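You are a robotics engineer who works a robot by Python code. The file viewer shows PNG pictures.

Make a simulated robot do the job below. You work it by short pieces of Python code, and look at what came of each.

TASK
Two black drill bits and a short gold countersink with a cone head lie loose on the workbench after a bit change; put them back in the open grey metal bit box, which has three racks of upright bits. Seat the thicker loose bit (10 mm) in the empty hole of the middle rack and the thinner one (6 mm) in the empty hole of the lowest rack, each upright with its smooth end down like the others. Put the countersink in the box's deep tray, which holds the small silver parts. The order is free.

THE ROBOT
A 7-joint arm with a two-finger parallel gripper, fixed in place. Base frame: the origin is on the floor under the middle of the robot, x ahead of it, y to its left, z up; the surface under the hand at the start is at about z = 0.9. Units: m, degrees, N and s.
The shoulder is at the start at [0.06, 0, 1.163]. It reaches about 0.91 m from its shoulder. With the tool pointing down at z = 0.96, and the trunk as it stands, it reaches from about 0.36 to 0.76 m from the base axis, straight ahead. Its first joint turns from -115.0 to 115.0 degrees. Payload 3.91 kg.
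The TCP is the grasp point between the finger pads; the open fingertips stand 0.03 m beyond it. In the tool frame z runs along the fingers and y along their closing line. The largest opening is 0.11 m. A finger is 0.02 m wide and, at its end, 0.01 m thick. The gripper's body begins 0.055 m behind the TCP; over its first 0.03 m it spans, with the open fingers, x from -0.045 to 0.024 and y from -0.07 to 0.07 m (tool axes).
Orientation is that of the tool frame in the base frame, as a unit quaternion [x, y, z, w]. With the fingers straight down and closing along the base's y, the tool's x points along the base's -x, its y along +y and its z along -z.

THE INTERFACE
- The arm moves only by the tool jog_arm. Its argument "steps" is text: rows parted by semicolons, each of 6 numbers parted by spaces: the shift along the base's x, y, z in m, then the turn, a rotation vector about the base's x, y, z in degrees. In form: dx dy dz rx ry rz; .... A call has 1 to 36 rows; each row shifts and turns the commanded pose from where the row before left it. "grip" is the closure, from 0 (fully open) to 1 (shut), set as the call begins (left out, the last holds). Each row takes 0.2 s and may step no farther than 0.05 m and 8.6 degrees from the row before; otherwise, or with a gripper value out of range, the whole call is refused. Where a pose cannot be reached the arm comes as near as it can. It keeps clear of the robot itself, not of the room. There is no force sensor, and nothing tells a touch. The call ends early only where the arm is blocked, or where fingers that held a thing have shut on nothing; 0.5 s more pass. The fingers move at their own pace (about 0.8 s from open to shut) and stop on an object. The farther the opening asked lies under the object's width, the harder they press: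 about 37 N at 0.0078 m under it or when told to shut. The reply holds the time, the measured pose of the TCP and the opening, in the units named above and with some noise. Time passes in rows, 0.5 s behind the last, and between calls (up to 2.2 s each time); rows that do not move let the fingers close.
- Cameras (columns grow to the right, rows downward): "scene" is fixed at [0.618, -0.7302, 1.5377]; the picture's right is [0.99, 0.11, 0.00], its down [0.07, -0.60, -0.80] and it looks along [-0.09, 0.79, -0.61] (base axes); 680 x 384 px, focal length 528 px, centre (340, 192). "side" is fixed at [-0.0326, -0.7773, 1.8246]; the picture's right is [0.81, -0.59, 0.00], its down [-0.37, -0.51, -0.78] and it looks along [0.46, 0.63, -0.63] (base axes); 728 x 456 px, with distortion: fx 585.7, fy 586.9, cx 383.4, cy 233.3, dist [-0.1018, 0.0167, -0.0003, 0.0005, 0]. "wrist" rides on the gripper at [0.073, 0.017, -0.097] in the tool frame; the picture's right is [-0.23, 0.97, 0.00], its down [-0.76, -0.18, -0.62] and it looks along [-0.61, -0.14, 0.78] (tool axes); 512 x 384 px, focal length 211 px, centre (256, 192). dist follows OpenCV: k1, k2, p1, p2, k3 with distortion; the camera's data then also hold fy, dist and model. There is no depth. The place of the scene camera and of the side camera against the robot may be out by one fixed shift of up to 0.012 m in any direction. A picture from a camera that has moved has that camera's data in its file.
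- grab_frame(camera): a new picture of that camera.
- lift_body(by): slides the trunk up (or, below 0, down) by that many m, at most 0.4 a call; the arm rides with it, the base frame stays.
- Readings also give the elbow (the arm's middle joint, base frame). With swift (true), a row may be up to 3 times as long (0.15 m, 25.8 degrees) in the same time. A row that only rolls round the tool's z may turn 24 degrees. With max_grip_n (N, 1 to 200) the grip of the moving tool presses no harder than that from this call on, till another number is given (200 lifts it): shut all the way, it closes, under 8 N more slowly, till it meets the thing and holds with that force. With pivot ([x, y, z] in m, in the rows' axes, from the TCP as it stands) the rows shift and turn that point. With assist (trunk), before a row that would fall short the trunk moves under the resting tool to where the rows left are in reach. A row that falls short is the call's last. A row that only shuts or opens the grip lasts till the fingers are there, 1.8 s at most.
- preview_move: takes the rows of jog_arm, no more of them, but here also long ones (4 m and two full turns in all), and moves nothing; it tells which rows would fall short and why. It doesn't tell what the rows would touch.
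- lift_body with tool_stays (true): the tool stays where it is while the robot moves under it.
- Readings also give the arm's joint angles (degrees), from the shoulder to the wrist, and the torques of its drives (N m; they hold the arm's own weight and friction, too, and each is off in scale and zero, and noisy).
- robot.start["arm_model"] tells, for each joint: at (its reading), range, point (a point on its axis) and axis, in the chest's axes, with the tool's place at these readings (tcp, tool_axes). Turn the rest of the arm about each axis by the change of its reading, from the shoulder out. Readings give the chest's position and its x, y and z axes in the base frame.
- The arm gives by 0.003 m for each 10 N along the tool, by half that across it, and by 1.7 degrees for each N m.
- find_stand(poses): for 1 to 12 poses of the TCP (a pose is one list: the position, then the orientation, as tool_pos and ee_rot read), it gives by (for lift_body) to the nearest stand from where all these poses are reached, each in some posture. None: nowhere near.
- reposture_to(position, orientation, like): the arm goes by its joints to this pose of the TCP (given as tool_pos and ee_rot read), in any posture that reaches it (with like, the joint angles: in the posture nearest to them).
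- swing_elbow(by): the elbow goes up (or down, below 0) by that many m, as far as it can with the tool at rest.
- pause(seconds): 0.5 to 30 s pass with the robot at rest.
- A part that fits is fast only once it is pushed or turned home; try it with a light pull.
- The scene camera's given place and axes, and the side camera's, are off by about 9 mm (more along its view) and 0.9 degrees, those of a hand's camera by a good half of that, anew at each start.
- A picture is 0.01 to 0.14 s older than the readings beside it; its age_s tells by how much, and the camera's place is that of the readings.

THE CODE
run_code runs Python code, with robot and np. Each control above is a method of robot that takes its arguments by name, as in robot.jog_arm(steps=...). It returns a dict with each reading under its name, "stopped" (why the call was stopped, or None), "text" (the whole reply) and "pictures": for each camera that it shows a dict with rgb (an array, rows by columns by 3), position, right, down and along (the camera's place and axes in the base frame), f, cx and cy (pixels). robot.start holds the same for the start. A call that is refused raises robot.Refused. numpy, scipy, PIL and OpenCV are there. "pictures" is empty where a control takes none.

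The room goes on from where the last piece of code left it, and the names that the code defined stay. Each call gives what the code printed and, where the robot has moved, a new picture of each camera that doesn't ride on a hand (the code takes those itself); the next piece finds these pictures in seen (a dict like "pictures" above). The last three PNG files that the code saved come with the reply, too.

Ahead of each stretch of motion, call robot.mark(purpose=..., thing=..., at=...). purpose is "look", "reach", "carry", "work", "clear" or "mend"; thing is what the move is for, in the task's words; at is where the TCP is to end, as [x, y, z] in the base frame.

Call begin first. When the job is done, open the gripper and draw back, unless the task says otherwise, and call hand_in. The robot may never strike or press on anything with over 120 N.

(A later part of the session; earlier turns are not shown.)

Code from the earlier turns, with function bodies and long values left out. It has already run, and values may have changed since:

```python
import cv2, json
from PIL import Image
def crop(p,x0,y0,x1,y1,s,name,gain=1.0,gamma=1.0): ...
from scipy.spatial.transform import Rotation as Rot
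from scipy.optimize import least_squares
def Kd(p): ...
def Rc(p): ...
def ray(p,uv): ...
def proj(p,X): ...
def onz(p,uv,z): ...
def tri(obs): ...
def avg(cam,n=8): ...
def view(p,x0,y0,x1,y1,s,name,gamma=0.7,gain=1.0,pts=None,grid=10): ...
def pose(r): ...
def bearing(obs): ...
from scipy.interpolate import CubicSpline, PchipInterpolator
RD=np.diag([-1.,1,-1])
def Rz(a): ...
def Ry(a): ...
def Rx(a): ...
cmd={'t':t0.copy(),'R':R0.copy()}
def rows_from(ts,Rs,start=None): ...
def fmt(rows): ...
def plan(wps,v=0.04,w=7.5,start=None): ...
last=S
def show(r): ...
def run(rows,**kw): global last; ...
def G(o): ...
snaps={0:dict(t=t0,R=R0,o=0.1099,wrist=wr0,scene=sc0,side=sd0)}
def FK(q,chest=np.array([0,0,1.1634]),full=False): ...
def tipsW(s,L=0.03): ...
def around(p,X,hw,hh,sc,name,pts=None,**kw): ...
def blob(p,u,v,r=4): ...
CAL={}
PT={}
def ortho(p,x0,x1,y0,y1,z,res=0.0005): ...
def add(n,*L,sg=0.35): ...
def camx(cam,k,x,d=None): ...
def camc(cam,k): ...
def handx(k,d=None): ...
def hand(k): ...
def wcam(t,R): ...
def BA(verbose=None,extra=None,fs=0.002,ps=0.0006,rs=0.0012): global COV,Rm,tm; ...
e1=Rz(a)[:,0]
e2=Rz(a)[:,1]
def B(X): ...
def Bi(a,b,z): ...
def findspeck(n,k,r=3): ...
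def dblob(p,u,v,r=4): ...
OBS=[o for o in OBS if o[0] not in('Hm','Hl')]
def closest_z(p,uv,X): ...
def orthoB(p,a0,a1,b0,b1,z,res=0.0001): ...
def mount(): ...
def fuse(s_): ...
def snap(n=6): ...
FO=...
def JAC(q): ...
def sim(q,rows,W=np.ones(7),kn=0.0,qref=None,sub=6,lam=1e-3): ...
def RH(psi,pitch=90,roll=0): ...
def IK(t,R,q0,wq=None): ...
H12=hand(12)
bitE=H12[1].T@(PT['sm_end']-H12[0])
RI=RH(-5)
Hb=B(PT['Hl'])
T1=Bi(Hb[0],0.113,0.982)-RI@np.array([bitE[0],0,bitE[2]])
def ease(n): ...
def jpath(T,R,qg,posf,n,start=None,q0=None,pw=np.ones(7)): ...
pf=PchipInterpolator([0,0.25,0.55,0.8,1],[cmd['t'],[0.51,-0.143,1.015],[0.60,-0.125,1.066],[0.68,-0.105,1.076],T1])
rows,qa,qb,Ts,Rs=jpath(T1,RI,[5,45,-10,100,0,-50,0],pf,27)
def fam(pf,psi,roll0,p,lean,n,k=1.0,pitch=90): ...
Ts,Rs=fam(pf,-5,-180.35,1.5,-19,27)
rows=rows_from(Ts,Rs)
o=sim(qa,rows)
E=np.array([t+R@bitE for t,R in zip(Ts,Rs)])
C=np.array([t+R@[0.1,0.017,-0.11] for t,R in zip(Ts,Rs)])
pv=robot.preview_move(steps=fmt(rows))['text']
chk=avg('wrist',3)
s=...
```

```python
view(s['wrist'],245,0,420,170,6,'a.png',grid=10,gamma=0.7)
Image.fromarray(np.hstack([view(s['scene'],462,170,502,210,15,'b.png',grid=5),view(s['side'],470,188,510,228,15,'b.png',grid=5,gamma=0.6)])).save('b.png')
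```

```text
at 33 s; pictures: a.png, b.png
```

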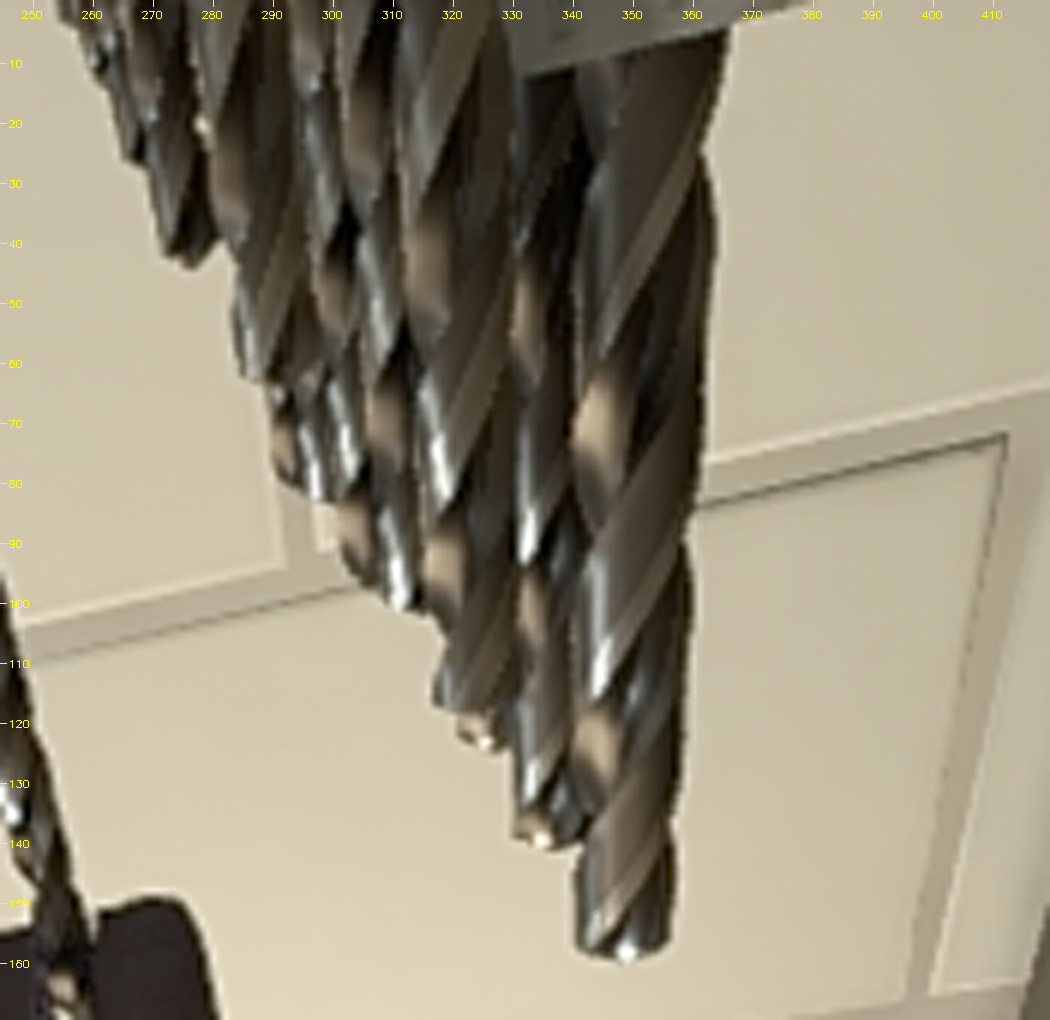

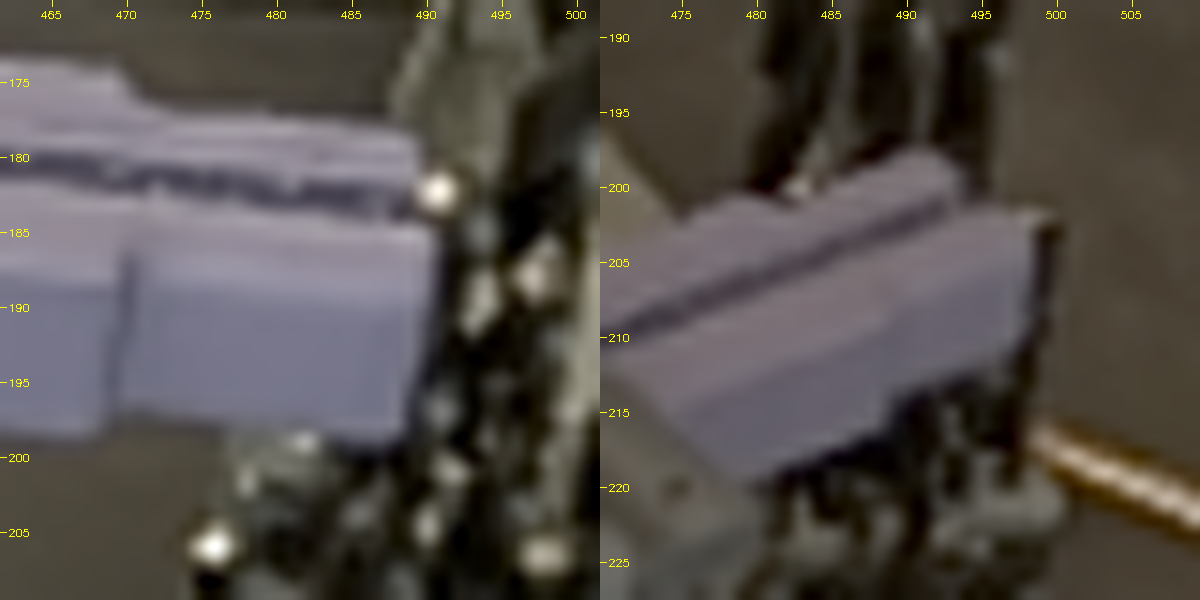

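```python
FO+=[('scene',14,-1,1,1,(489.3,178.2),.7),('scene',14,-1,-1,0,(490.7,184.6),.5),('scene',14,1,-1,1,(488.2,199.3),.7),('side',14,-1,1,1,(491.3,196.9),.8),('side',14,1,-1,1,(497.8,210.5),.8),('side',14,-1,1,0,(494,199.8),.8)]
add('b1',('w',14,348.7,158),sg=1.2);add('b2',('w',14,336,140.3),sg=1.2);add('top95',('w',14,324.7,124),sg=1.2);add('t_fl',('w',14,331.3,12.3),sg=.6)
BA(verbose=['sm','big','H','m_','l_','t_','top','b1'],ps=0.0005,rs=0.001)
for n in PT:
    if n.startswith(('H','m_','l_','t_','top','b1','b2','b3','riv','st')): print(n,B(PT[n]))
def plane(p,org,ax,a0,a1,z0,z1,res=0.0002,gamma=0.7,step=0.005,lines=()):
    A,Z=np.meshgrid(np.arange(a0,a1,res),np.arange(z1,z0,-res))
    X=np.array(org)*[1,1,0]+A.reshape(-1,1)*ax+Z.reshape(-1,1)*[0,0,1]
    m=proj(p,X).reshape(A.shape+(2,)).astype(np.float32)
    raw=cv2.remap(p['rgb'].astype(np.float32),m[...,0],m[...,1],cv2.INTER_CUBIC)
    im=(255*(np.clip(raw,0,255)/255)**gamma).astype(np.uint8).copy()
    for a in np.arange(np.ceil(a0/step)*step,a1,step):
        x=int(round((a-a0)/res)); cv2.line(im,(x,0),(x,8),(255,0,0),1); cv2.putText(im,'%d'%round(a*1000),(x-9,20),0,0.33,(255,0,0),1)
    for b in np.arange(np.ceil(z0/step)*step,z1,step):
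        y=int(round((z1-b)/res)); cv2.line(im,(0,y),(8,y),(255,0,0),1); cv2.putText(im,'%d'%round(b*1000),(10,y+4),0,0.35,(255,0,0),1)
    for a in lines: x=int(round((a-a0)/res)); im[::6,x]=(0,255,0)
    return im,raw
H12=hand(12); bitE=H12[1].T@(PT['sm_end']-H12[0]); print('bit end in tool',bitE)
H=hand(14); Eb=B(H[0]+H[1]@bitE); print('bit end',Eb,'cam',B(camc('wrist',14)['position']))
im,raw=plane(camc('wrist',14),Bi(Eb[0],0,0),e2,0.095,0.205,0.975,1.10,res=0.000125,lines=[Eb[1]-0.003,Eb[1]+0.003]);Image.fromarray(im).save('a.png')
ims=[plane(camc('scene',k),Bi(0,y,0),e1,-0.005,0.05,0.94,1.06,res=0.00015,lines=[x-0.003,x+0.003])[0] for k,x,y in[(14,Eb[0],Eb[1]),(0,Eb[0],Eb[1]),(0,B(PT['Hl'])[0],B(PT['Hl'])[1])]]
Image.fromarray(np.hstack(ims)).save('b.png')
```

```text
cost 126.58480363294231 n 254
{'scene': array([0.0061, 0.0023, 0.0013, 0.0006, 0.0034, 0.0141, 0.0002]), 'side': array([ 0.0039,  0.0004,  0.0054, -0.0042, -0.0001,  0.0044,  0.0006]), 'wrist': array([-0.0027, -0.0016,  0.0068,  0.0038,  0.0017,  0.0093,  0.002 ]), 'L': np.float64(0.02732153865631497), 'do': np.float64(0.0007365769371984434), 'hw': np.float64(0.009734184090067979), 'zt': np.float64(0.9029210884098132), 'rd': np.float64(-0.00039141070999541193)}
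touch z 0.9302426270661281 +- 0.0004633972939187169
 d 0 [0.32 0.17 0.27] [-0.   -0.03  0.03] hand-reading [0.78 0.59 0.28] hand-cmd [0.78 0.59 0.28]
 d 1 [-0.01 -0.71 -0.35] [-0.01  0.01 -0.02] hand-reading [ 0.04 -0.87 -0.38] hand-cmd [0.14 1.53 0.03]
 d 2 [ 0.1  -0.29 -0.52] [-0.01  0.01 -0.  ] hand-reading [-0.32 -0.15 -0.33] hand-cmd [ 0.18 -0.75  0.08]
 d 3 [-0.32  0.51  0.66] [ 0.02 -0.02  0.01] hand-reading [-0.52  0.93  0.61] hand-cmd [ 0.87 -0.16  0.3 ]
 d 4 [ 0.15 -0.16 -0.19] [ 0.    0.   -0.01] hand-reading [ 0.4  -0.56 -0.09] hand-cmd [-0.42 -0.14  2.18]
 d 5 [ 0.38 -0.06 -0.07] [-0.   -0.01  0.02] hand-reading [ 0.35  0.11 -0.35] hand-cmd [1.35 1.16 1.29]
 d 8 [-0.44 -0.25  0.42] [-0.02  0.01 -0.02] hand-reading [ 0.32 -0.31  0.49] hand-cmd [-0.08 -0.24  0.88]
 d 9 [-0.17  0.33  0.17] [ 0.02  0.   -0.01] hand-reading [-0.22  0.77  0.18] hand-cmd [1.58 0.37 1.47]
 d 10 [-0.25 -0.02 -0.17] [-0.01 -0.    0.  ] hand-reading [-0.1   0.78  0.14] hand-cmd [0.11 1.47 1.03]
 d 14 [0.3  2.25 0.59] [ 0.02 -0.    0.03] hand-reading [0.69 2.53 0.87] hand-cmd [2.43 2.59 1.05]
Hl [ 0.7768 -0.0661  0.9627] [1.3 0.8 1.5]
Hm [ 0.777  -0.0433  0.9821] [1.7 1.3 1.8]
Ht [ 0.7854 -0.0241  1.0017] [1.7 1.5 1.7]
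b1 [ 0.8013 -0.0258  1.0885] [1.5 1.3 1.2]
big_end [ 0.5005 -0.0003  0.9077] [0.5 0.6 0.9]
big_tip [ 0.3686 -0.0002  0.9082] [0.8 0.8 1. ]
l_bl [ 0.7632 -0.0578  0.9638] [2.8 1.9 3.4]
l_fl [ 0.7622 -0.0657  0.9616] [3.5 2.2 4.4]
l_fr [ 0.818  -0.0891  0.9682] [9.9 2.8 8. ]
m_bl [ 0.7722 -0.0345  0.9818] [2.4 2.  2.5]
m_fl [ 0.7664 -0.0481  0.9836] [2.4 1.9 2.6]
sm_end [ 0.5502 -0.1499  0.9059] [0.7 0.7 0.9]
sm_tip [ 0.458  -0.1489  0.905 ] [0.5 0.5 1. ]
t_bl [ 0.7781 -0.0139  1.0022] [1.7 1.6 1.7]
t_fl [ 0.7722 -0.0432  0.9989] [1.1 1.1 0.6]
top65 [ 0.766  -0.0654  1.0152] [2.  1.4 1.8]
top95 [ 0.7856 -0.0467  1.0506] [1.4 1.4 0.9]
  res (('scene', 0), 'Hm', array([-1.5563,  0.0015]))
  res (('scene', 0), 't_fl', array([0.2134, 7.3133]))
  res (('scene', 0), 'top95', array([ 0.1595, -1.3075]))
  res (('wrist', 9), 't_fl', array([-21.7057,   0.9569]))
  res (('wrist', 9), 'top95', array([ 4.357 , -0.9379]))
  res (('wrist', 14), 'top95', array([-3.492 , -0.5793]))
b1 [0.0308 0.1852 1.0885]
b2 [0.046  0.1834 1.0795]
b3 [0.0612 0.1822 1.0725]
Hl [0.0196 0.1393 0.9627]
Hm [0.0128 0.1612 0.9821]
st1 [-0.0022  0.0166  0.9117]
st2 [-0.0019  0.055   0.9118]
st3 [-0.0003  0.0169  0.9331]
st4 [0.0001 0.0548 0.9334]
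Ht [0.0151 0.182  1.0017]
l_bl [0.0041 0.1432 0.9638]
l_fl [0.0055 0.1353 0.9616]
l_fr [0.0658 0.1299 0.9682]
m_bl [0.0057 0.1681 0.9818]
m_fl [0.0042 0.1533 0.9836]
rivet [0.0006 0.1535 0.9205]
t_bl [0.0051 0.1895 1.0022]
t_fl [0.0083 0.1598 0.9989]
top65 [0.0091 0.1368 1.0152]
top95 [0.0222 0.1605 1.0506]
bit end in tool [0.0832 0.0002 0.0244]
bit end [0.0221 0.1162 0.9832] cam [-0.0943  0.1046  0.9954]
at 33 s; pictures: a.png, b.png
```

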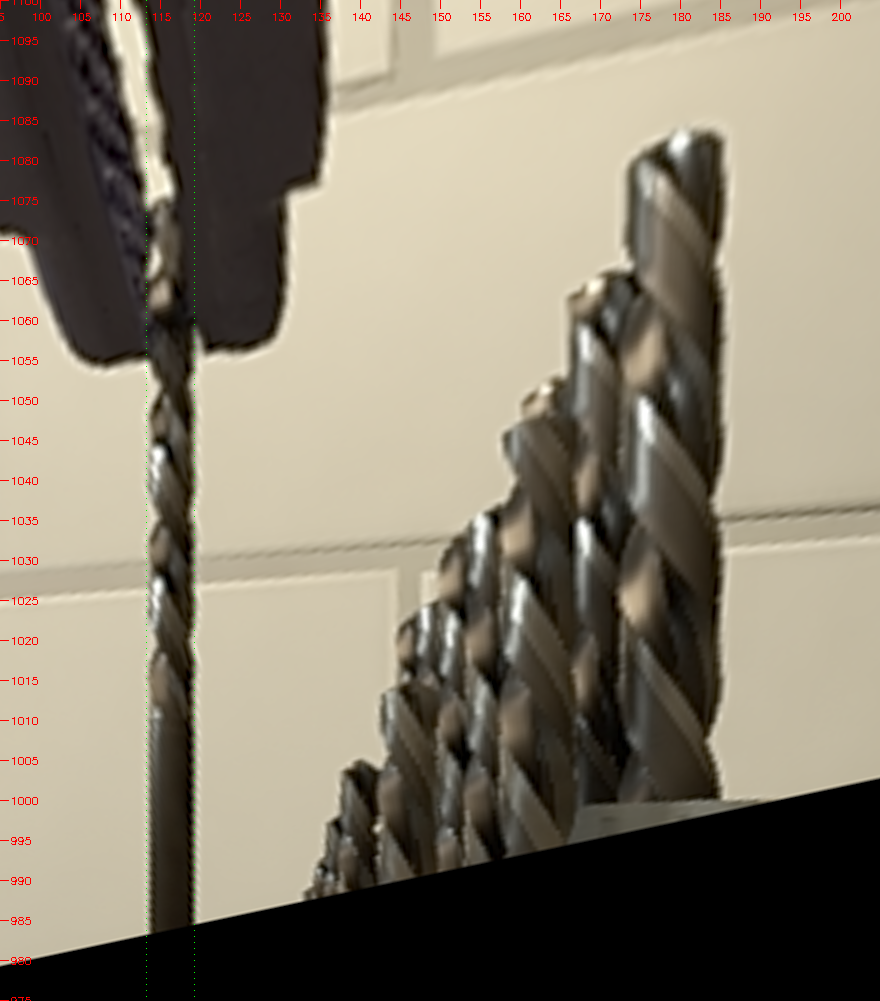

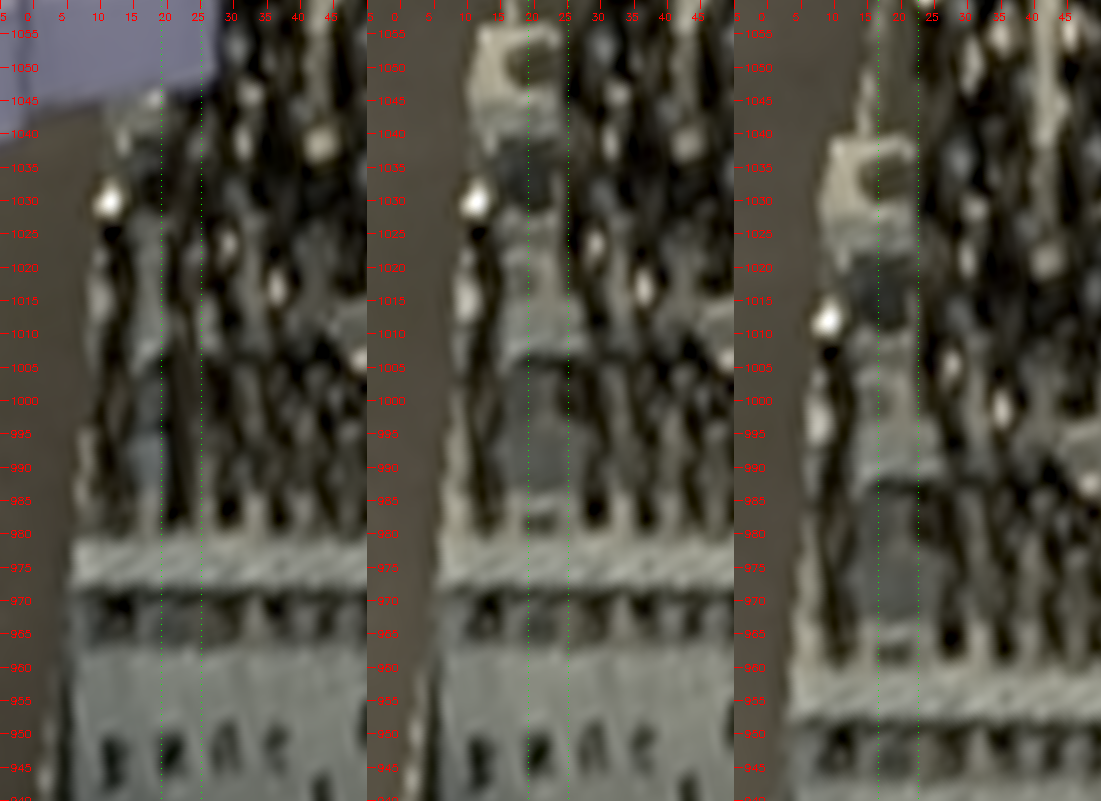

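```python
OBS=[o for o in OBS if not(o[0] in('t_fl','top95') and o[1]=='wrist' and o[2]==14) and not(o[0]=='Hm' and o[1]=='scene')]
add('top95',('w',14,323.3,117),sg=1.5);add('b3',('w',14,325.5,124),sg=1.5);add('top65',('w',14,291,62),sg=1.5)
BA(verbose=['sm','big'],ps=0.0005,rs=0.001)
for n in PT:
    if n.startswith(('H','m_','l_','t_','top','b1','b2','b3')): print(n,B(PT[n]))
H12=hand(12); bitE=H12[1].T@(PT['sm_end']-H12[0]); print('bit end in tool',bitE)
H=hand(14); Eb=B(H[0]+H[1]@bitE); print('bit end',Eb,'cam',B(camc('wrist',14)['position']))
im,raw=plane(camc('wrist',14),Bi(Eb[0],0,0),e2,0.105,0.19,0.98,1.065,res=0.0001,lines=[Eb[1]-0.003,Eb[1]+0.003]);Image.fromarray(im).save('a.png')
def edges(raw,row,c0,c1):
    g=raw.mean(2)[row-3:row+4].mean(0)[c0:c1]; bg=np.r_[g[:8],g[-8:]].mean(); 
    thr=(bg+40)/2; idx=np.where(g<thr)[0]; a,b=idx[0],idx[-1]
    return c0+a-(thr-g[a])/(g[a-1]-g[a]),c0+b+(thr-g[b])/(g[b+1]-g[b])
for z in np.arange(0.987,1.053,0.004):
    a,b=edges(raw,int((1.065-z)/0.0001),10,190); print(round(z,3),np.round(105+a*.1,2),np.round(105+b*.1,2),np.round(105+(a+b)*.05,2),np.round((b-a)*.1,2))
ims=[plane(camc('scene',k),Bi(0,y,0),e1,-0.005,0.05,0.94,1.06,res=0.00015,lines=[x-0.003,x+0.003]) for k,x,y in[(14,Eb[0],Eb[1]),(13,Eb[0],Eb[1]),(13,B(PT['Hl'])[0],B(PT['Hl'])[1])]]
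df=np.clip(128+2*(ims[0][1]-ims[1][1]),0,255).astype(np.uint8)
Image.fromarray(np.hstack([ims[0][0],df,ims[2][0]])).save('b.png')
```

```text
cost 46.13575385982466 n 254
{'scene': array([0.0065, 0.0028, 0.0014, 0.0007, 0.0031, 0.0145, 0.0002]), 'side': array([ 0.004 ,  0.0005,  0.0056, -0.0043,  0.0001,  0.005 ,  0.0005]), 'wrist': array([-0.0028, -0.002 ,  0.0072,  0.0036,  0.0027,  0.0087,  0.0017]), 'L': np.float64(0.02778506123887776), 'do': np.float64(0.0007284917357956606), 'hw': np.float64(0.009754315698287901), 'zt': np.float64(0.9023325565724005), 'rd': np.float64(-0.00016363215565395352)}
touch z 0.9301176178112783 +- 0.00045939170700285694
 d 0 [0.32 0.13 0.31] [-0.   -0.03  0.02] hand-reading [0.77 0.53 0.31] hand-cmd [0.77 0.53 0.31]
 d 1 [ 0.01 -0.78 -0.42] [-0.01  0.01 -0.03] hand-reading [ 0.05 -0.95 -0.44] hand-cmd [ 0.15  1.45 -0.03]
 d 2 [ 0.17 -0.38 -0.6 ] [-0.01  0.01 -0.  ] hand-reading [-0.25 -0.24 -0.42] hand-cmd [ 0.25 -0.84 -0.01]
 d 3 [-0.26  0.42  0.57] [ 0.02 -0.02  0.01] hand-reading [-0.46  0.84  0.52] hand-cmd [ 0.93 -0.25  0.21]
 d 4 [ 0.03 -0.04 -0.18] [0. 0. 0.] hand-reading [ 0.29 -0.42 -0.08] hand-cmd [-0.53  0.    2.19]
 d 5 [ 0.4  -0.01 -0.09] [-0.   -0.01  0.02] hand-reading [ 0.37  0.15 -0.37] hand-cmd [1.37 1.2  1.27]
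 d 8 [-0.47 -0.11  0.4 ] [-0.02  0.01 -0.02] hand-reading [ 0.28 -0.18  0.46] hand-cmd [-0.12 -0.11  0.85]
 d 9 [-0.28  0.4   0.13] [ 0.02  0.01 -0.01] hand-reading [-0.34  0.85  0.14] hand-cmd [1.46 0.45 1.43]
 d 10 [-0.17 -0.04 -0.2 ] [-0.01 -0.    0.  ] hand-reading [-0.03  0.77  0.11] hand-cmd [0.18 1.46 1.  ]
 d 14 [0.08 0.13 0.91] [-0.   -0.02  0.01] hand-reading [0.44 0.39 1.23] hand-cmd [2.18 0.45 1.41]
big_end [ 0.5005 -0.0003  0.9072] [0.5 0.6 0.9]
big_tip [ 0.3686 -0.0002  0.9077] [0.8 0.8 1. ]
sm_end [ 0.5503 -0.1499  0.9053] [0.7 0.7 0.9]
sm_tip [ 0.458  -0.1489  0.9044] [0.5 0.5 1. ]
  res (('scene', 0), 'top65', array([1.2425, 0.2977]))
  res (('scene', 0), 'top95', array([ 1.4007, -0.0673]))
b1 [0.0313 0.1832 1.0888]
b2 [0.0465 0.1815 1.0798]
b3 [0.0619 0.1813 1.0716]
Hl [0.0196 0.1396 0.962 ]
Hm [0.0119 0.1602 0.9826]
Ht [0.0151 0.1822 1.0011]
l_bl [0.0038 0.1431 0.9636]
l_fl [0.0052 0.1352 0.9613]
l_fr [0.0655 0.13   0.9679]
m_bl [0.0053 0.1679 0.9815]
m_fl [0.0039 0.1532 0.9833]
t_bl [0.005  0.1896 1.0016]
t_fl [0.0034 0.172  1.0034]
top65 [0.011  0.1394 1.0125]
top95 [0.0246 0.1604 1.0483]
bit end in tool [0.0833 0.0002 0.0249]
bit end [0.0231 0.1142 0.9834] cam [-0.0933  0.1025  0.9957]
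0.987 111.44 117.17 114.3 5.73
0.991 111.46 117.19 114.32 5.73
0.995 111.49 117.17 114.33 5.68
0.999 111.48 117.22 114.35 5.74
1.003 111.49 117.21 114.35 5.72
1.007 111.5 117.23 114.37 5.74
1.011 112.78 117.09 114.93 4.31
1.015 111.62 117.07 114.34 5.45
1.019 112.21 116.88 114.54 4.67
1.023 112.6 117.19 114.89 4.58
1.027 113.27 117.02 115.15 3.75
1.031 111.68 117.13 114.41 5.45
1.035 112.41 117.02 114.71 4.6
1.039 111.65 117.27 114.46 5.62
1.043 113.33 117.07 115.2 3.74
1.047 111.73 117.16 114.45 5.43
1.051 112.57 116.99 114.78 4.42
at 33 s; pictures: a.png, b.png
```

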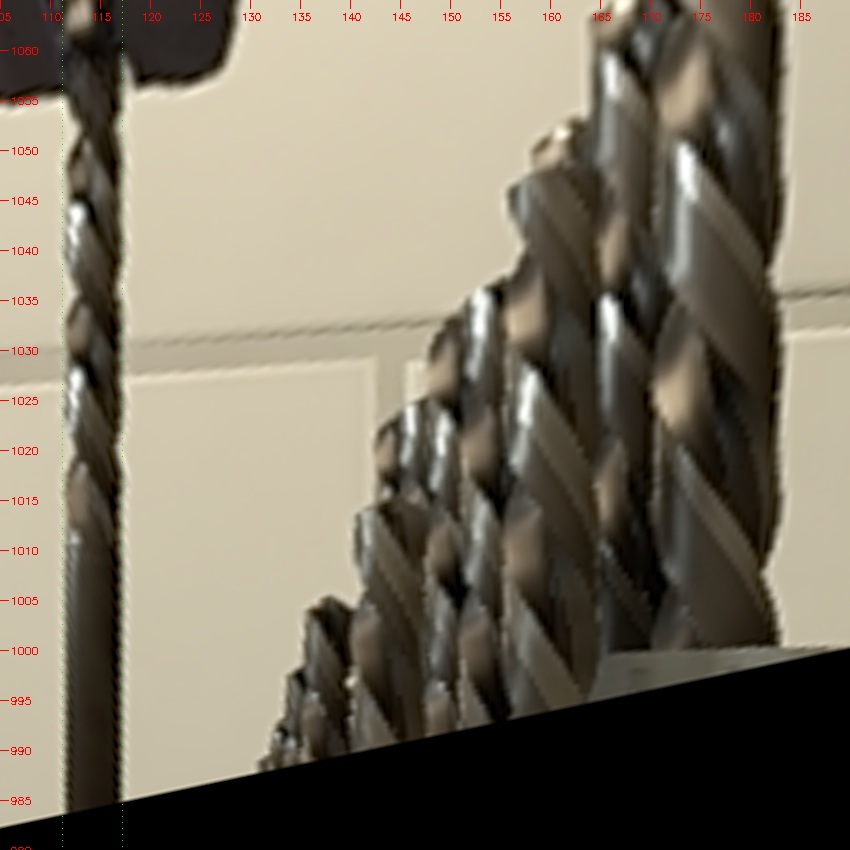

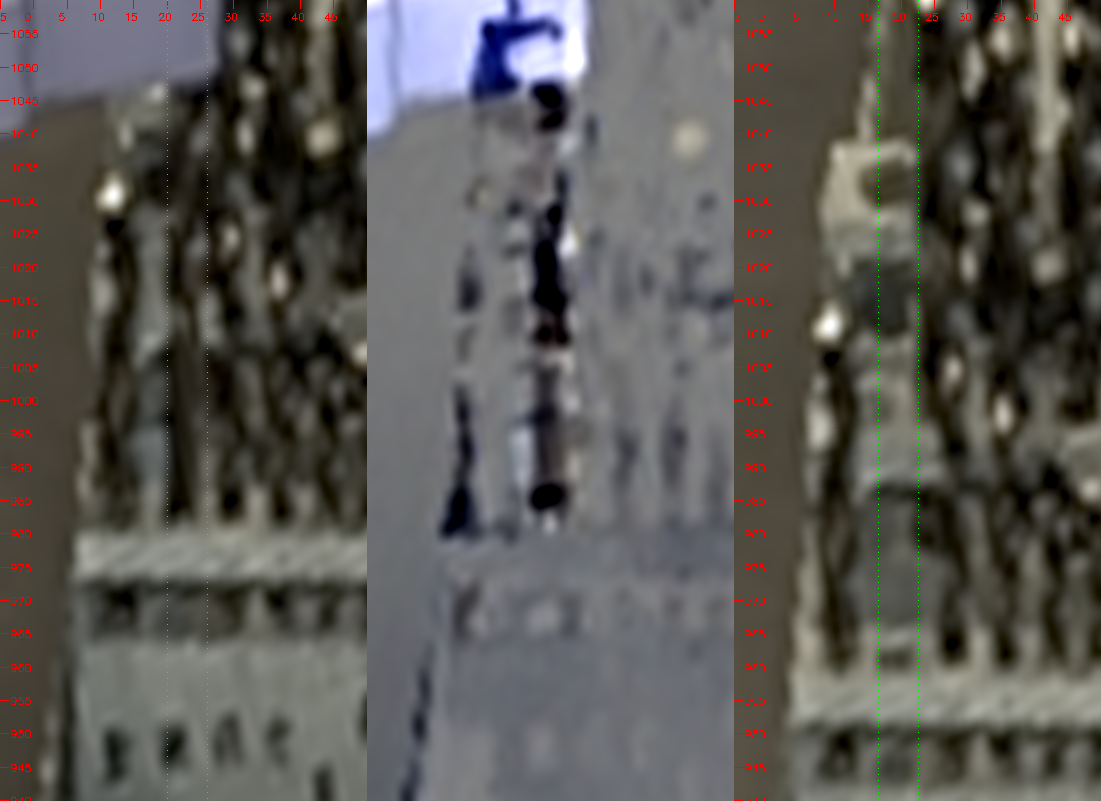

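```python
def dB(a,b,z): return (a*e1+b*e2+np.array([0,0,z]))/1000
T=cmd['t']+dB(-2.8,25.3,-15)
robot.mark(purpose='carry',thing='thinner drill bit (6 mm)',at=[float(v) for v in T])
r=run(plan([(cmd['t']+dB(-2.6,12,-7),RI),(T,RI)],v=0.007))
s=snap(16); k=15
def report(k,hole,rad,ref,zlo=0.955,zhi=1.05):
    H=hand(k); Eb=B(H[0]+H[1]@bitE); Hb=B(PT[hole]); print('bit end',Eb,'minus hole mm',1000*(Eb-Hb),'cam',B(camc('wrist',k)['position']),'axis',H[1][:,0]@e1,H[1][:,0]@e2)
    im,raw=plane(camc('wrist',k),Bi(Eb[0],0,0),e2,Hb[1]-0.025,Hb[1]+0.06,zlo,zhi,res=0.0001,lines=[Eb[1]-rad,Eb[1]+rad],gamma=0.6);Image.fromarray(im).save('a.png')
    ims=[plane(camc('scene',j),Bi(0,Hb[1],0),e1,Hb[0]-0.018,Hb[0]+0.018,zlo-0.015,zhi-0.02,res=0.0001,lines=[Hb[0]-rad,Hb[0]+rad]) for j in(k,ref)]
    df=np.clip(128+2*(ims[0][1]-ims[1][1]),0,255).astype(np.uint8)
    Image.fromarray(np.hstack([ims[0][0],df,ims[1][0]])).save('b.png')
    v=PT[hole]-camc('side',k)['position']; n=np.array([v[1],-v[0],0]);n/=np.linalg.norm(n)
    im2=[plane(camc('side',j),PT[hole],n,-0.018,0.018,zlo-0.015,zhi-0.02,res=0.0001,lines=[-rad,rad],gamma=0.55) for j in(k,ref)]
    df=np.clip(128+3*(im2[0][1]-im2[1][1]),0,255).astype(np.uint8)
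    Image.fromarray(np.hstack([im2[0][0],df,im2[1][0]])).save('c.png')
    return raw,ims,im2
out=report(15,'Hl',0.003,13)
```

```text
stopped None t 34.6 pos [0.7502, -0.0627, 1.0503] open 0.0048 q [0.0, 58.9, -7.6, 102.1, 1.2, -70.7, 5.9] tau [-0.52, -21.19, -1.26, -4.2, -0.02, -1.16, 0.01] chest [-0.0006, 0.0006, 1.1623]
  err mm [-0.23  1.49 -0.02] deg [-0.2393  0.0916 -0.1058]
snap 15
bit end [0.0184 0.1396 0.967 ] minus hole mm [-1.2003  0.0438  5.0257] cam [-0.098   0.1281  0.9795] axis 0.0006156874050416846 -0.005459681379590032
at 35 s; pictures: scene, side, a.png, b.png, c.png
```

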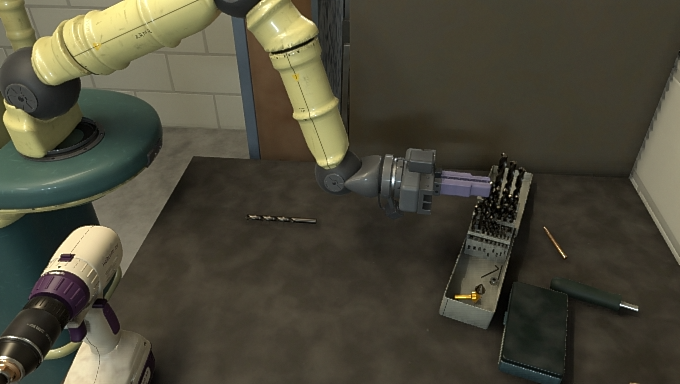

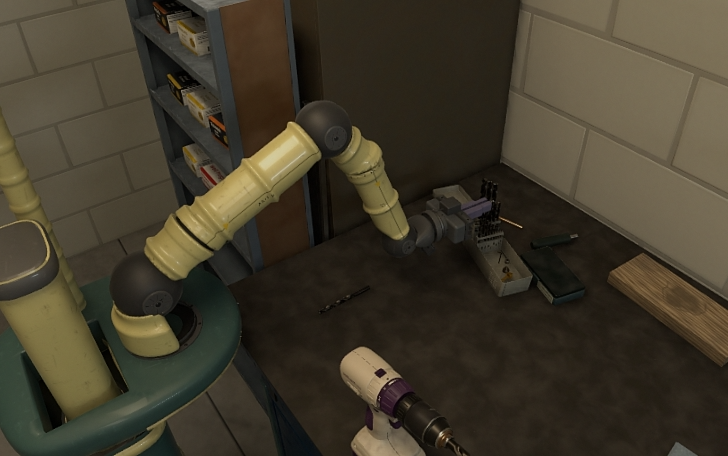

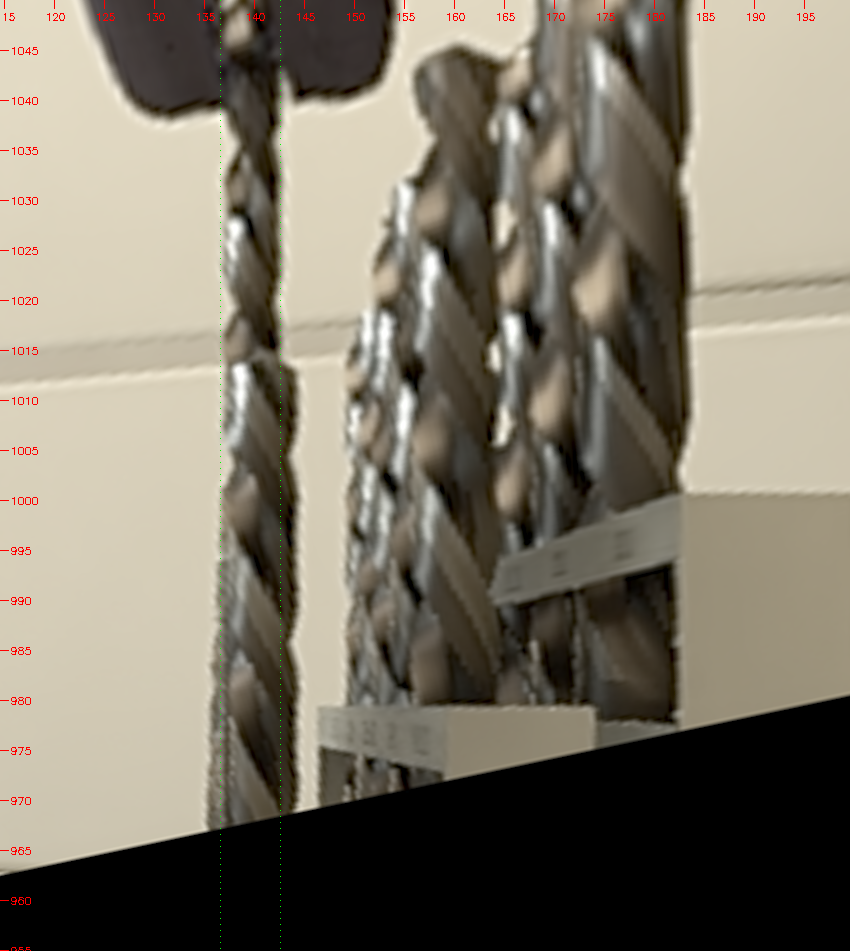

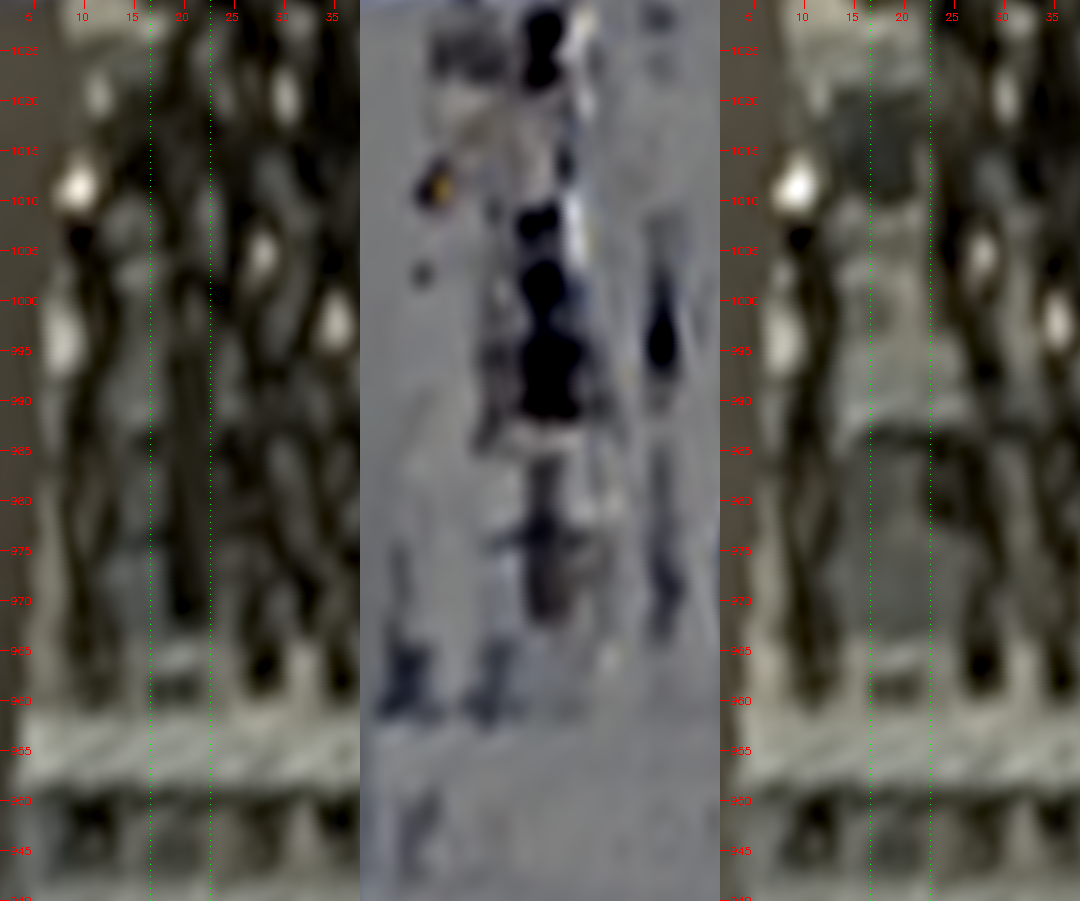

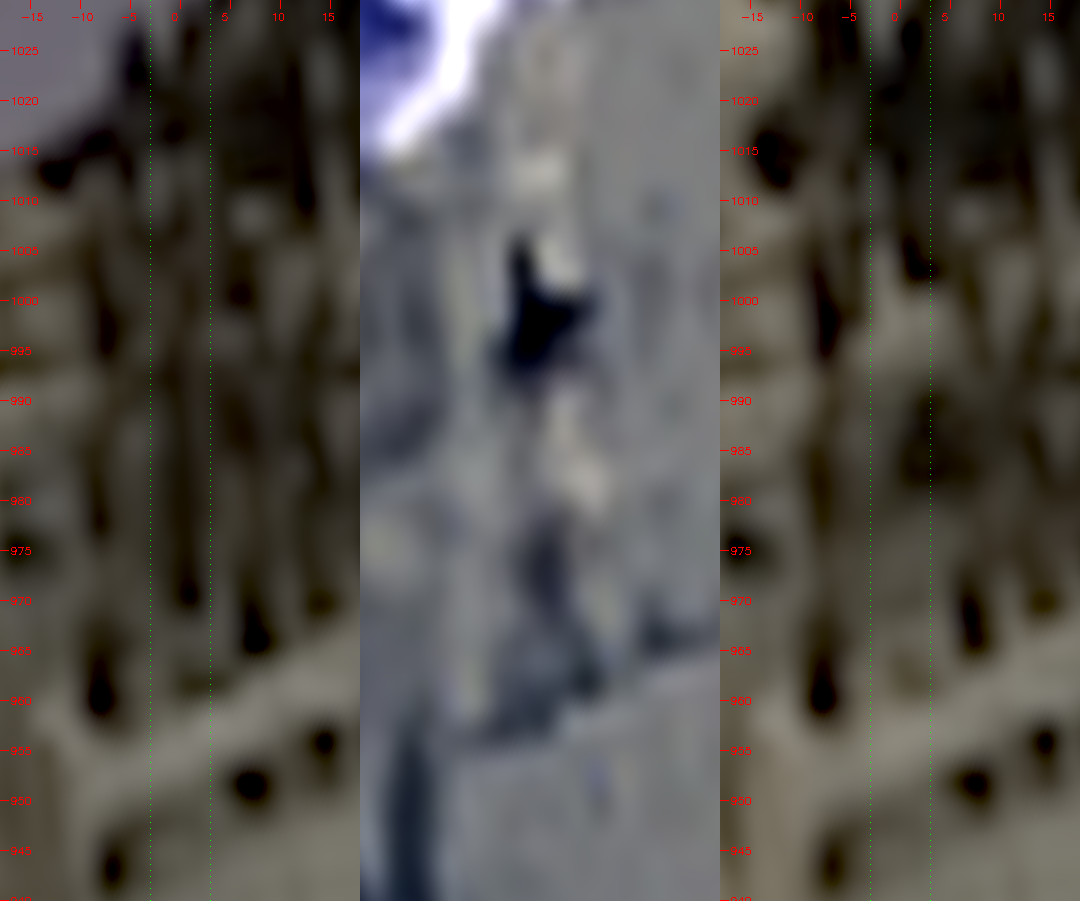

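```python
import matplotlib; matplotlib.use('Agg')
```

```text
Traceback (most recent call last):
  File "code39", line 2, in <module>
    import matplotlib; matplotlib.use('Agg')
    ^^^^^^^^^^^^^^^^^
ModuleNotFoundError: No module named 'matplotlib'
at 35 s; pictures: none, as the robot has not moved
```

```python
def prof(k,y,z0,z1,a0=0.004,a1=0.04,cam='scene'):
    im,raw=plane(camc(cam,k),Bi(0,y,0),e1,a0,a1,z0,z1,res=0.0001); return np.arange(raw.shape[1])*0.1+a0*1000,raw.mean((0,2))
def plot(curves,name,W=1100,Hh=500,ymax=140):
    im=np.full((Hh,W,3),255,np.uint8); x0,x1=curves[0][0][0],curves[0][0][-1]
    for a in range(int(np.ceil(x0)),int(x1)+1):
        X=int((a-x0)/(x1-x0)*W); cv2.line(im,(X,0),(X,Hh),(225,225,225),1); cv2.putText(im,str(a),(X-7,12),0,0.35,(0,0,0),1)
    for (x,y),c in zip(curves,[(255,0,0),(0,150,0),(0,0,255),(200,0,200),(0,0,0),(255,150,0)]):
        cv2.polylines(im,[np.c_[(x-x0)/(x1-x0)*W,Hh-y/ymax*Hh].astype(np.int32)],False,c,1,cv2.LINE_AA)
    Image.fromarray(im).save(name)
yl=B(PT['Hl'])[1]
plot([prof(15,yl,0.969,0.974),prof(15,yl,0.989,0.996),prof(13,yl,0.9605,0.9625),prof(13,yl,0.943,0.947),prof(14,0.1142,0.988,0.995),prof(13,yl,0.969,0.974)],'a.png')
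view(snaps[15]['wrist'],235,0,405,175,6,'b.png',grid=10,gamma=0.7)
# shift of the gripper in the scene picture between two snaps, against the shift the readings predict
def handpatch(k,cam,t,R,x=None,y=None,a=(-0.008,0.008),zr=(-0.035,0.034)):
    A,Z=np.meshgrid(np.arange(*a,0.0004),np.arange(*zr,0.0002),indexing='ij')
    Pn=np.c_[A.ravel() if x is None else np.full(A.size,x),A.ravel() if y is None else np.full(A.size,y),Z.ravel()]@R.T+t
    m=proj(camc(cam,k),Pn).reshape(A.shape+(2,)).astype(np.float32)
    return Z[0]*1000,cv2.remap(snaps[k][cam]['rgb'].astype(np.float32),m[...,0],m[...,1],cv2.INTER_CUBIC).mean((0,2))
plot([handpatch(k,'scene',snaps[k]['ct'],snaps[k]['cR'],y=-0.013,a=(-0.006,0.004),zr=(-0.012,0.036)) for k in(14,15)],'c.png',ymax=170)
```

```text
at 35 s; pictures: a.png, b.png, c.png
```

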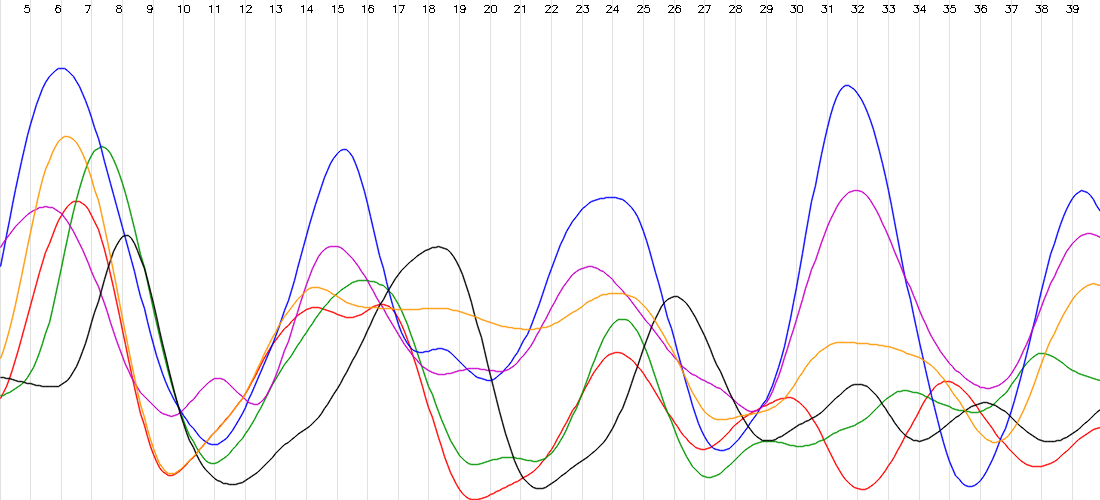

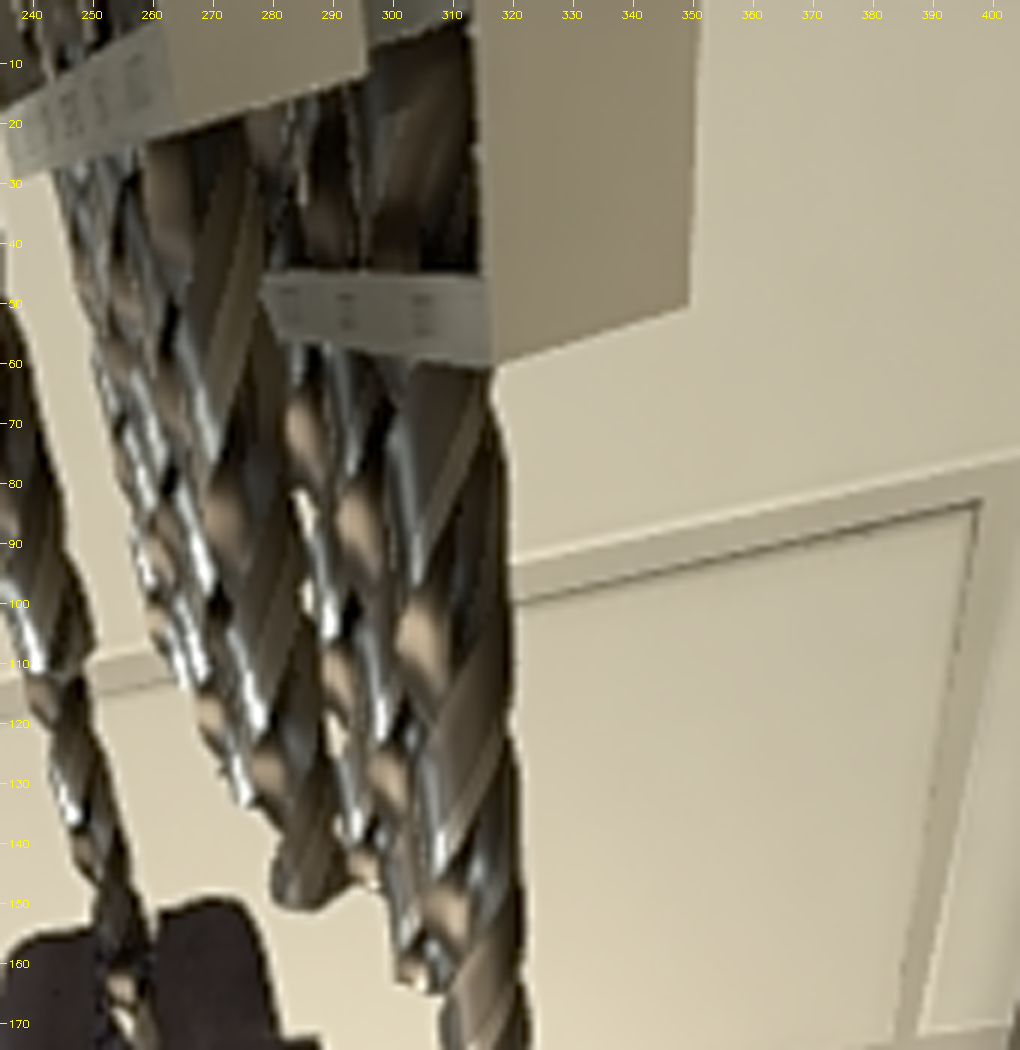

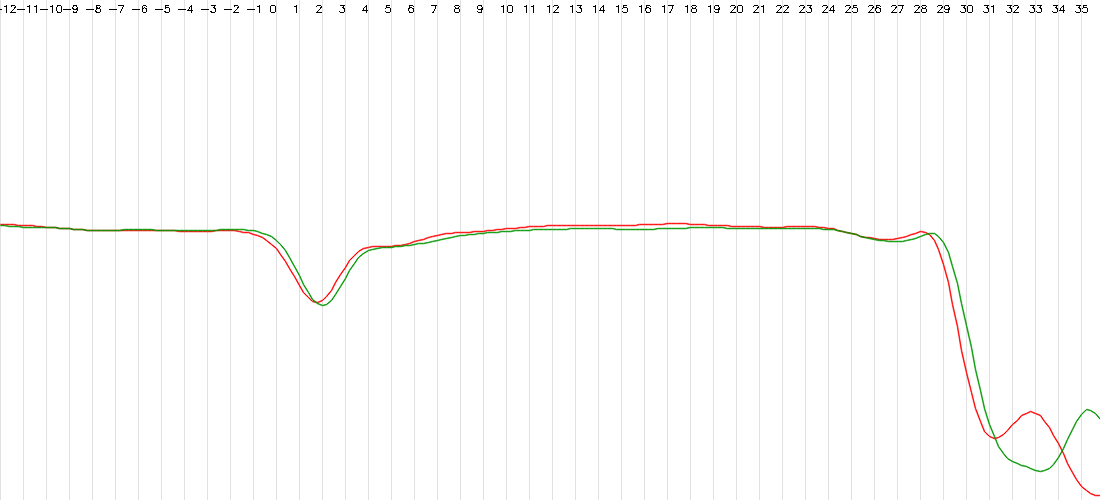

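```python
def redge(g,x,rise=True):
    # outermost dark-to-bright edge in profile g
    if not rise: g=g[::-1];x=x[::-1]
    bg=g[-6:].mean(); thr=(bg+45)/2; i=np.where(g<thr)[0]
    if len(i)==0: return np.nan
    b=i[-1]; return x[b]+(x[b+1]-x[b])*(thr-g[b])/(g[b+1]-g[b])
def rowcheck(k,kref=14):
    c=camc('wrist',k); H=hand(k); Eb=B(H[0]+H[1]@bitE); cb=B(c['position'])*1000
    a0=Eb[1]-0.007;a1=Eb[1]+0.008; zt=Eb[2]+0.072
    raw=plane(c,Bi(Eb[0],0,0),e2,a0,a1,Eb[2]+0.003,zt,res=0.0001)[1].mean(2)
    c2=dict(c);c2['rgb']=snaps[kref]['wrist']['rgb']; ref=plane(c2,Bi(Eb[0],0,0),e2,a0,a1,Eb[2]+0.003,zt,res=0.0001)[1].mean(2)
    x=a0*1000+np.arange(raw.shape[1])*0.1
    print('cam',cb)
    for i in range(10,raw.shape[0]-5,30):
        print(round(zt-i*0.0001,4),'now %.2f %.2f'%(redge(raw[i-4:i+5].mean(0),x,False),redge(raw[i-4:i+5].mean(0),x)),' held bit alone %.2f %.2f'%(redge(ref[i-4:i+5].mean(0),x,False),redge(ref[i-4:i+5].mean(0),x)))
rowcheck(15)
```

```text
cam [-98.0411 128.0877 979.5094]
1.038 now 137.29 142.65  held bit alone 137.29 142.65
1.035 now 138.13 142.28  held bit alone 138.12 142.31
1.032 now 136.97 142.74  held bit alone 136.97 142.71
1.029 now 137.18 142.56  held bit alone 137.20 142.52
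1.026 now 138.54 142.58  held bit alone 138.55 142.54
1.023 now 136.93 142.70  held bit alone 136.93 142.70
1.02 now 137.87 142.16  held bit alone 137.87 142.17
1.017 now 137.05 142.62  held bit alone 137.08 142.62
1.014 now 137.18 142.85  held bit alone 137.05 142.56
1.011 now 137.10 144.39  held bit alone 138.66 142.56
1.008 now 136.94 144.36  held bit alone 136.99 142.70
1.005 now 137.59 143.77  held bit alone 137.58 142.33
1.002 now 137.34 144.23  held bit alone 137.34 142.47
0.999 now 136.80 144.37  held bit alone 136.94 142.55
0.996 now 136.59 144.24  held bit alone 137.14 142.54
0.993 now 136.34 144.31  held bit alone 137.00 142.56
0.99 now 136.21 144.43  held bit alone 136.92 142.62
0.987 now 136.46 143.98  held bit alone 136.90 142.65
0.984 now 135.91 144.08  held bit alone 136.87 142.64
0.981 now 135.98 144.51  held bit alone 136.89 142.62
0.978 now 135.59 144.17  held bit alone 136.88 142.61
0.975 now 135.67 147.28  held bit alone 136.84 142.62
Traceback (most recent call last):
  File "code41", line 17, in <module>
    rowcheck(15)
    ~~~~~~~~^^^^
  File "code41", line 16, in rowcheck
    print(round(zt-i*0.0001,4),'now %.2f %.2f'%(redge(raw[i-4:i+5].mean(0),x,False),redge(raw[i-4:i+5].mean(0),x)),' held bit alone %.2f %.2f'%(redge(ref[i-4:i+5].mean(0),x,False),redge(ref[i-4:i+5].mean(0),x)))
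                                                                                    ~~~~~^^^^^^^^^^^^^^^^^^^^^^^^
  File "code41", line 7, in redge
    b=i[-1]; return x[b]+(x[b+1]-x[b])*(thr-g[b])/(g[b+1]-g[b])
                          ~^^^^^
IndexError: index 151 is out of bounds for axis 0 with size 151
at 35 s; pictures: none, as the robot has not moved
```

```python
RI2=Rot.from_rotvec(e1*0.15,degrees=True).as_matrix()@RI
T=cmd['t']+dB(-1.2,0,-6)
robot.mark(purpose='carry',thing='thinner drill bit (6 mm)',at=[float(v) for v in T])
r=run(plan([(T,RI2)],v=0.004)); s=snap(16)
def redge(g,x,rise=True):
    if not rise: g=g[::-1];x=x[::-1]
    bg=g[-6:].mean(); thr=(bg+45)/2; i=np.where(g<thr)[0]
    if len(i)==0 or i[-1]==len(g)-1 or bg<120: return np.nan
    b=i[-1]; return x[b]+(x[b+1]-x[b])*(thr-g[b])/(g[b+1]-g[b])
out=report(16,'Hl',0.003,13); rowcheck(16)
plot([prof(16,yl,0.966,0.974),prof(16,yl,0.989,0.993),prof(13,yl,0.9605,0.9625),prof(15,yl,0.969,0.974)],'c.png')
```

```text
stopped None t 35.2 pos [0.7494, -0.0622, 1.0445] open 0.0048 q [-0.1, 59.6, -7.5, 102.2, 1.4, -71.5, 5.8] tau [-0.54, -21.64, -1.13, -3.79, 0.09, -1.19, -0.03] chest [-0.0005, 0.0006, 1.1623]
  err mm [0.11 1.63 0.18] deg [-0.3824  0.1368  0.0561]
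snap 16
bit end [0.0173 0.1398 0.9608] minus hole mm [-2.2717  0.2727 -1.2077] cam [-0.0991  0.1282  0.9734] axis -0.0009665429936950487 -0.003921172838780553
cam [-99.0788 128.1585 973.443 ]
1.0318 now 137.40 142.70  held bit alone 137.40 142.76
1.0288 now 138.26 142.38  held bit alone 138.26 142.41
1.0258 now 137.10 142.85  held bit alone 137.10 142.82
1.0228 now 137.31 142.68  held bit alone 137.33 142.64
1.0198 now 138.67 142.71  held bit alone 138.69 142.67
1.0168 now 137.07 142.83  held bit alone 137.06 142.83
1.0138 now 137.98 142.24  held bit alone 137.99 142.31
1.0108 now 139.02 143.74  held bit alone 137.24 142.76
1.0078 now 137.17 143.88  held bit alone 137.20 142.71
1.0048 now 138.08 143.44  held bit alone 138.81 142.72
1.0018 now 137.15 143.70  held bit alone 137.16 142.86
0.9988 now 136.50 143.92  held bit alone 137.75 142.50
0.9958 now 137.49 143.72  held bit alone 137.52 142.64
0.9928 now 137.20 143.78  held bit alone 137.11 142.73
0.9898 now 136.06 143.92  held bit alone 137.32 142.72
0.9868 now 136.17 143.49  held bit alone 137.19 142.74
0.9838 now 135.81 143.59  held bit alone 137.11 142.81
0.9808 now 135.61 143.99  held bit alone 137.09 142.85
0.9778 now 135.42 143.78  held bit alone 137.07 142.83
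0.9748 now 135.39 nan  held bit alone 137.09 142.82
0.9718 now 135.52 nan  held bit alone 137.09 142.82
0.9688 now 135.15 nan  held bit alone 137.06 142.84
0.9658 now 135.10 nan  held bit alone 137.07 142.82
at 35 s; pictures: scene, side, a.png, b.png, c.png
```

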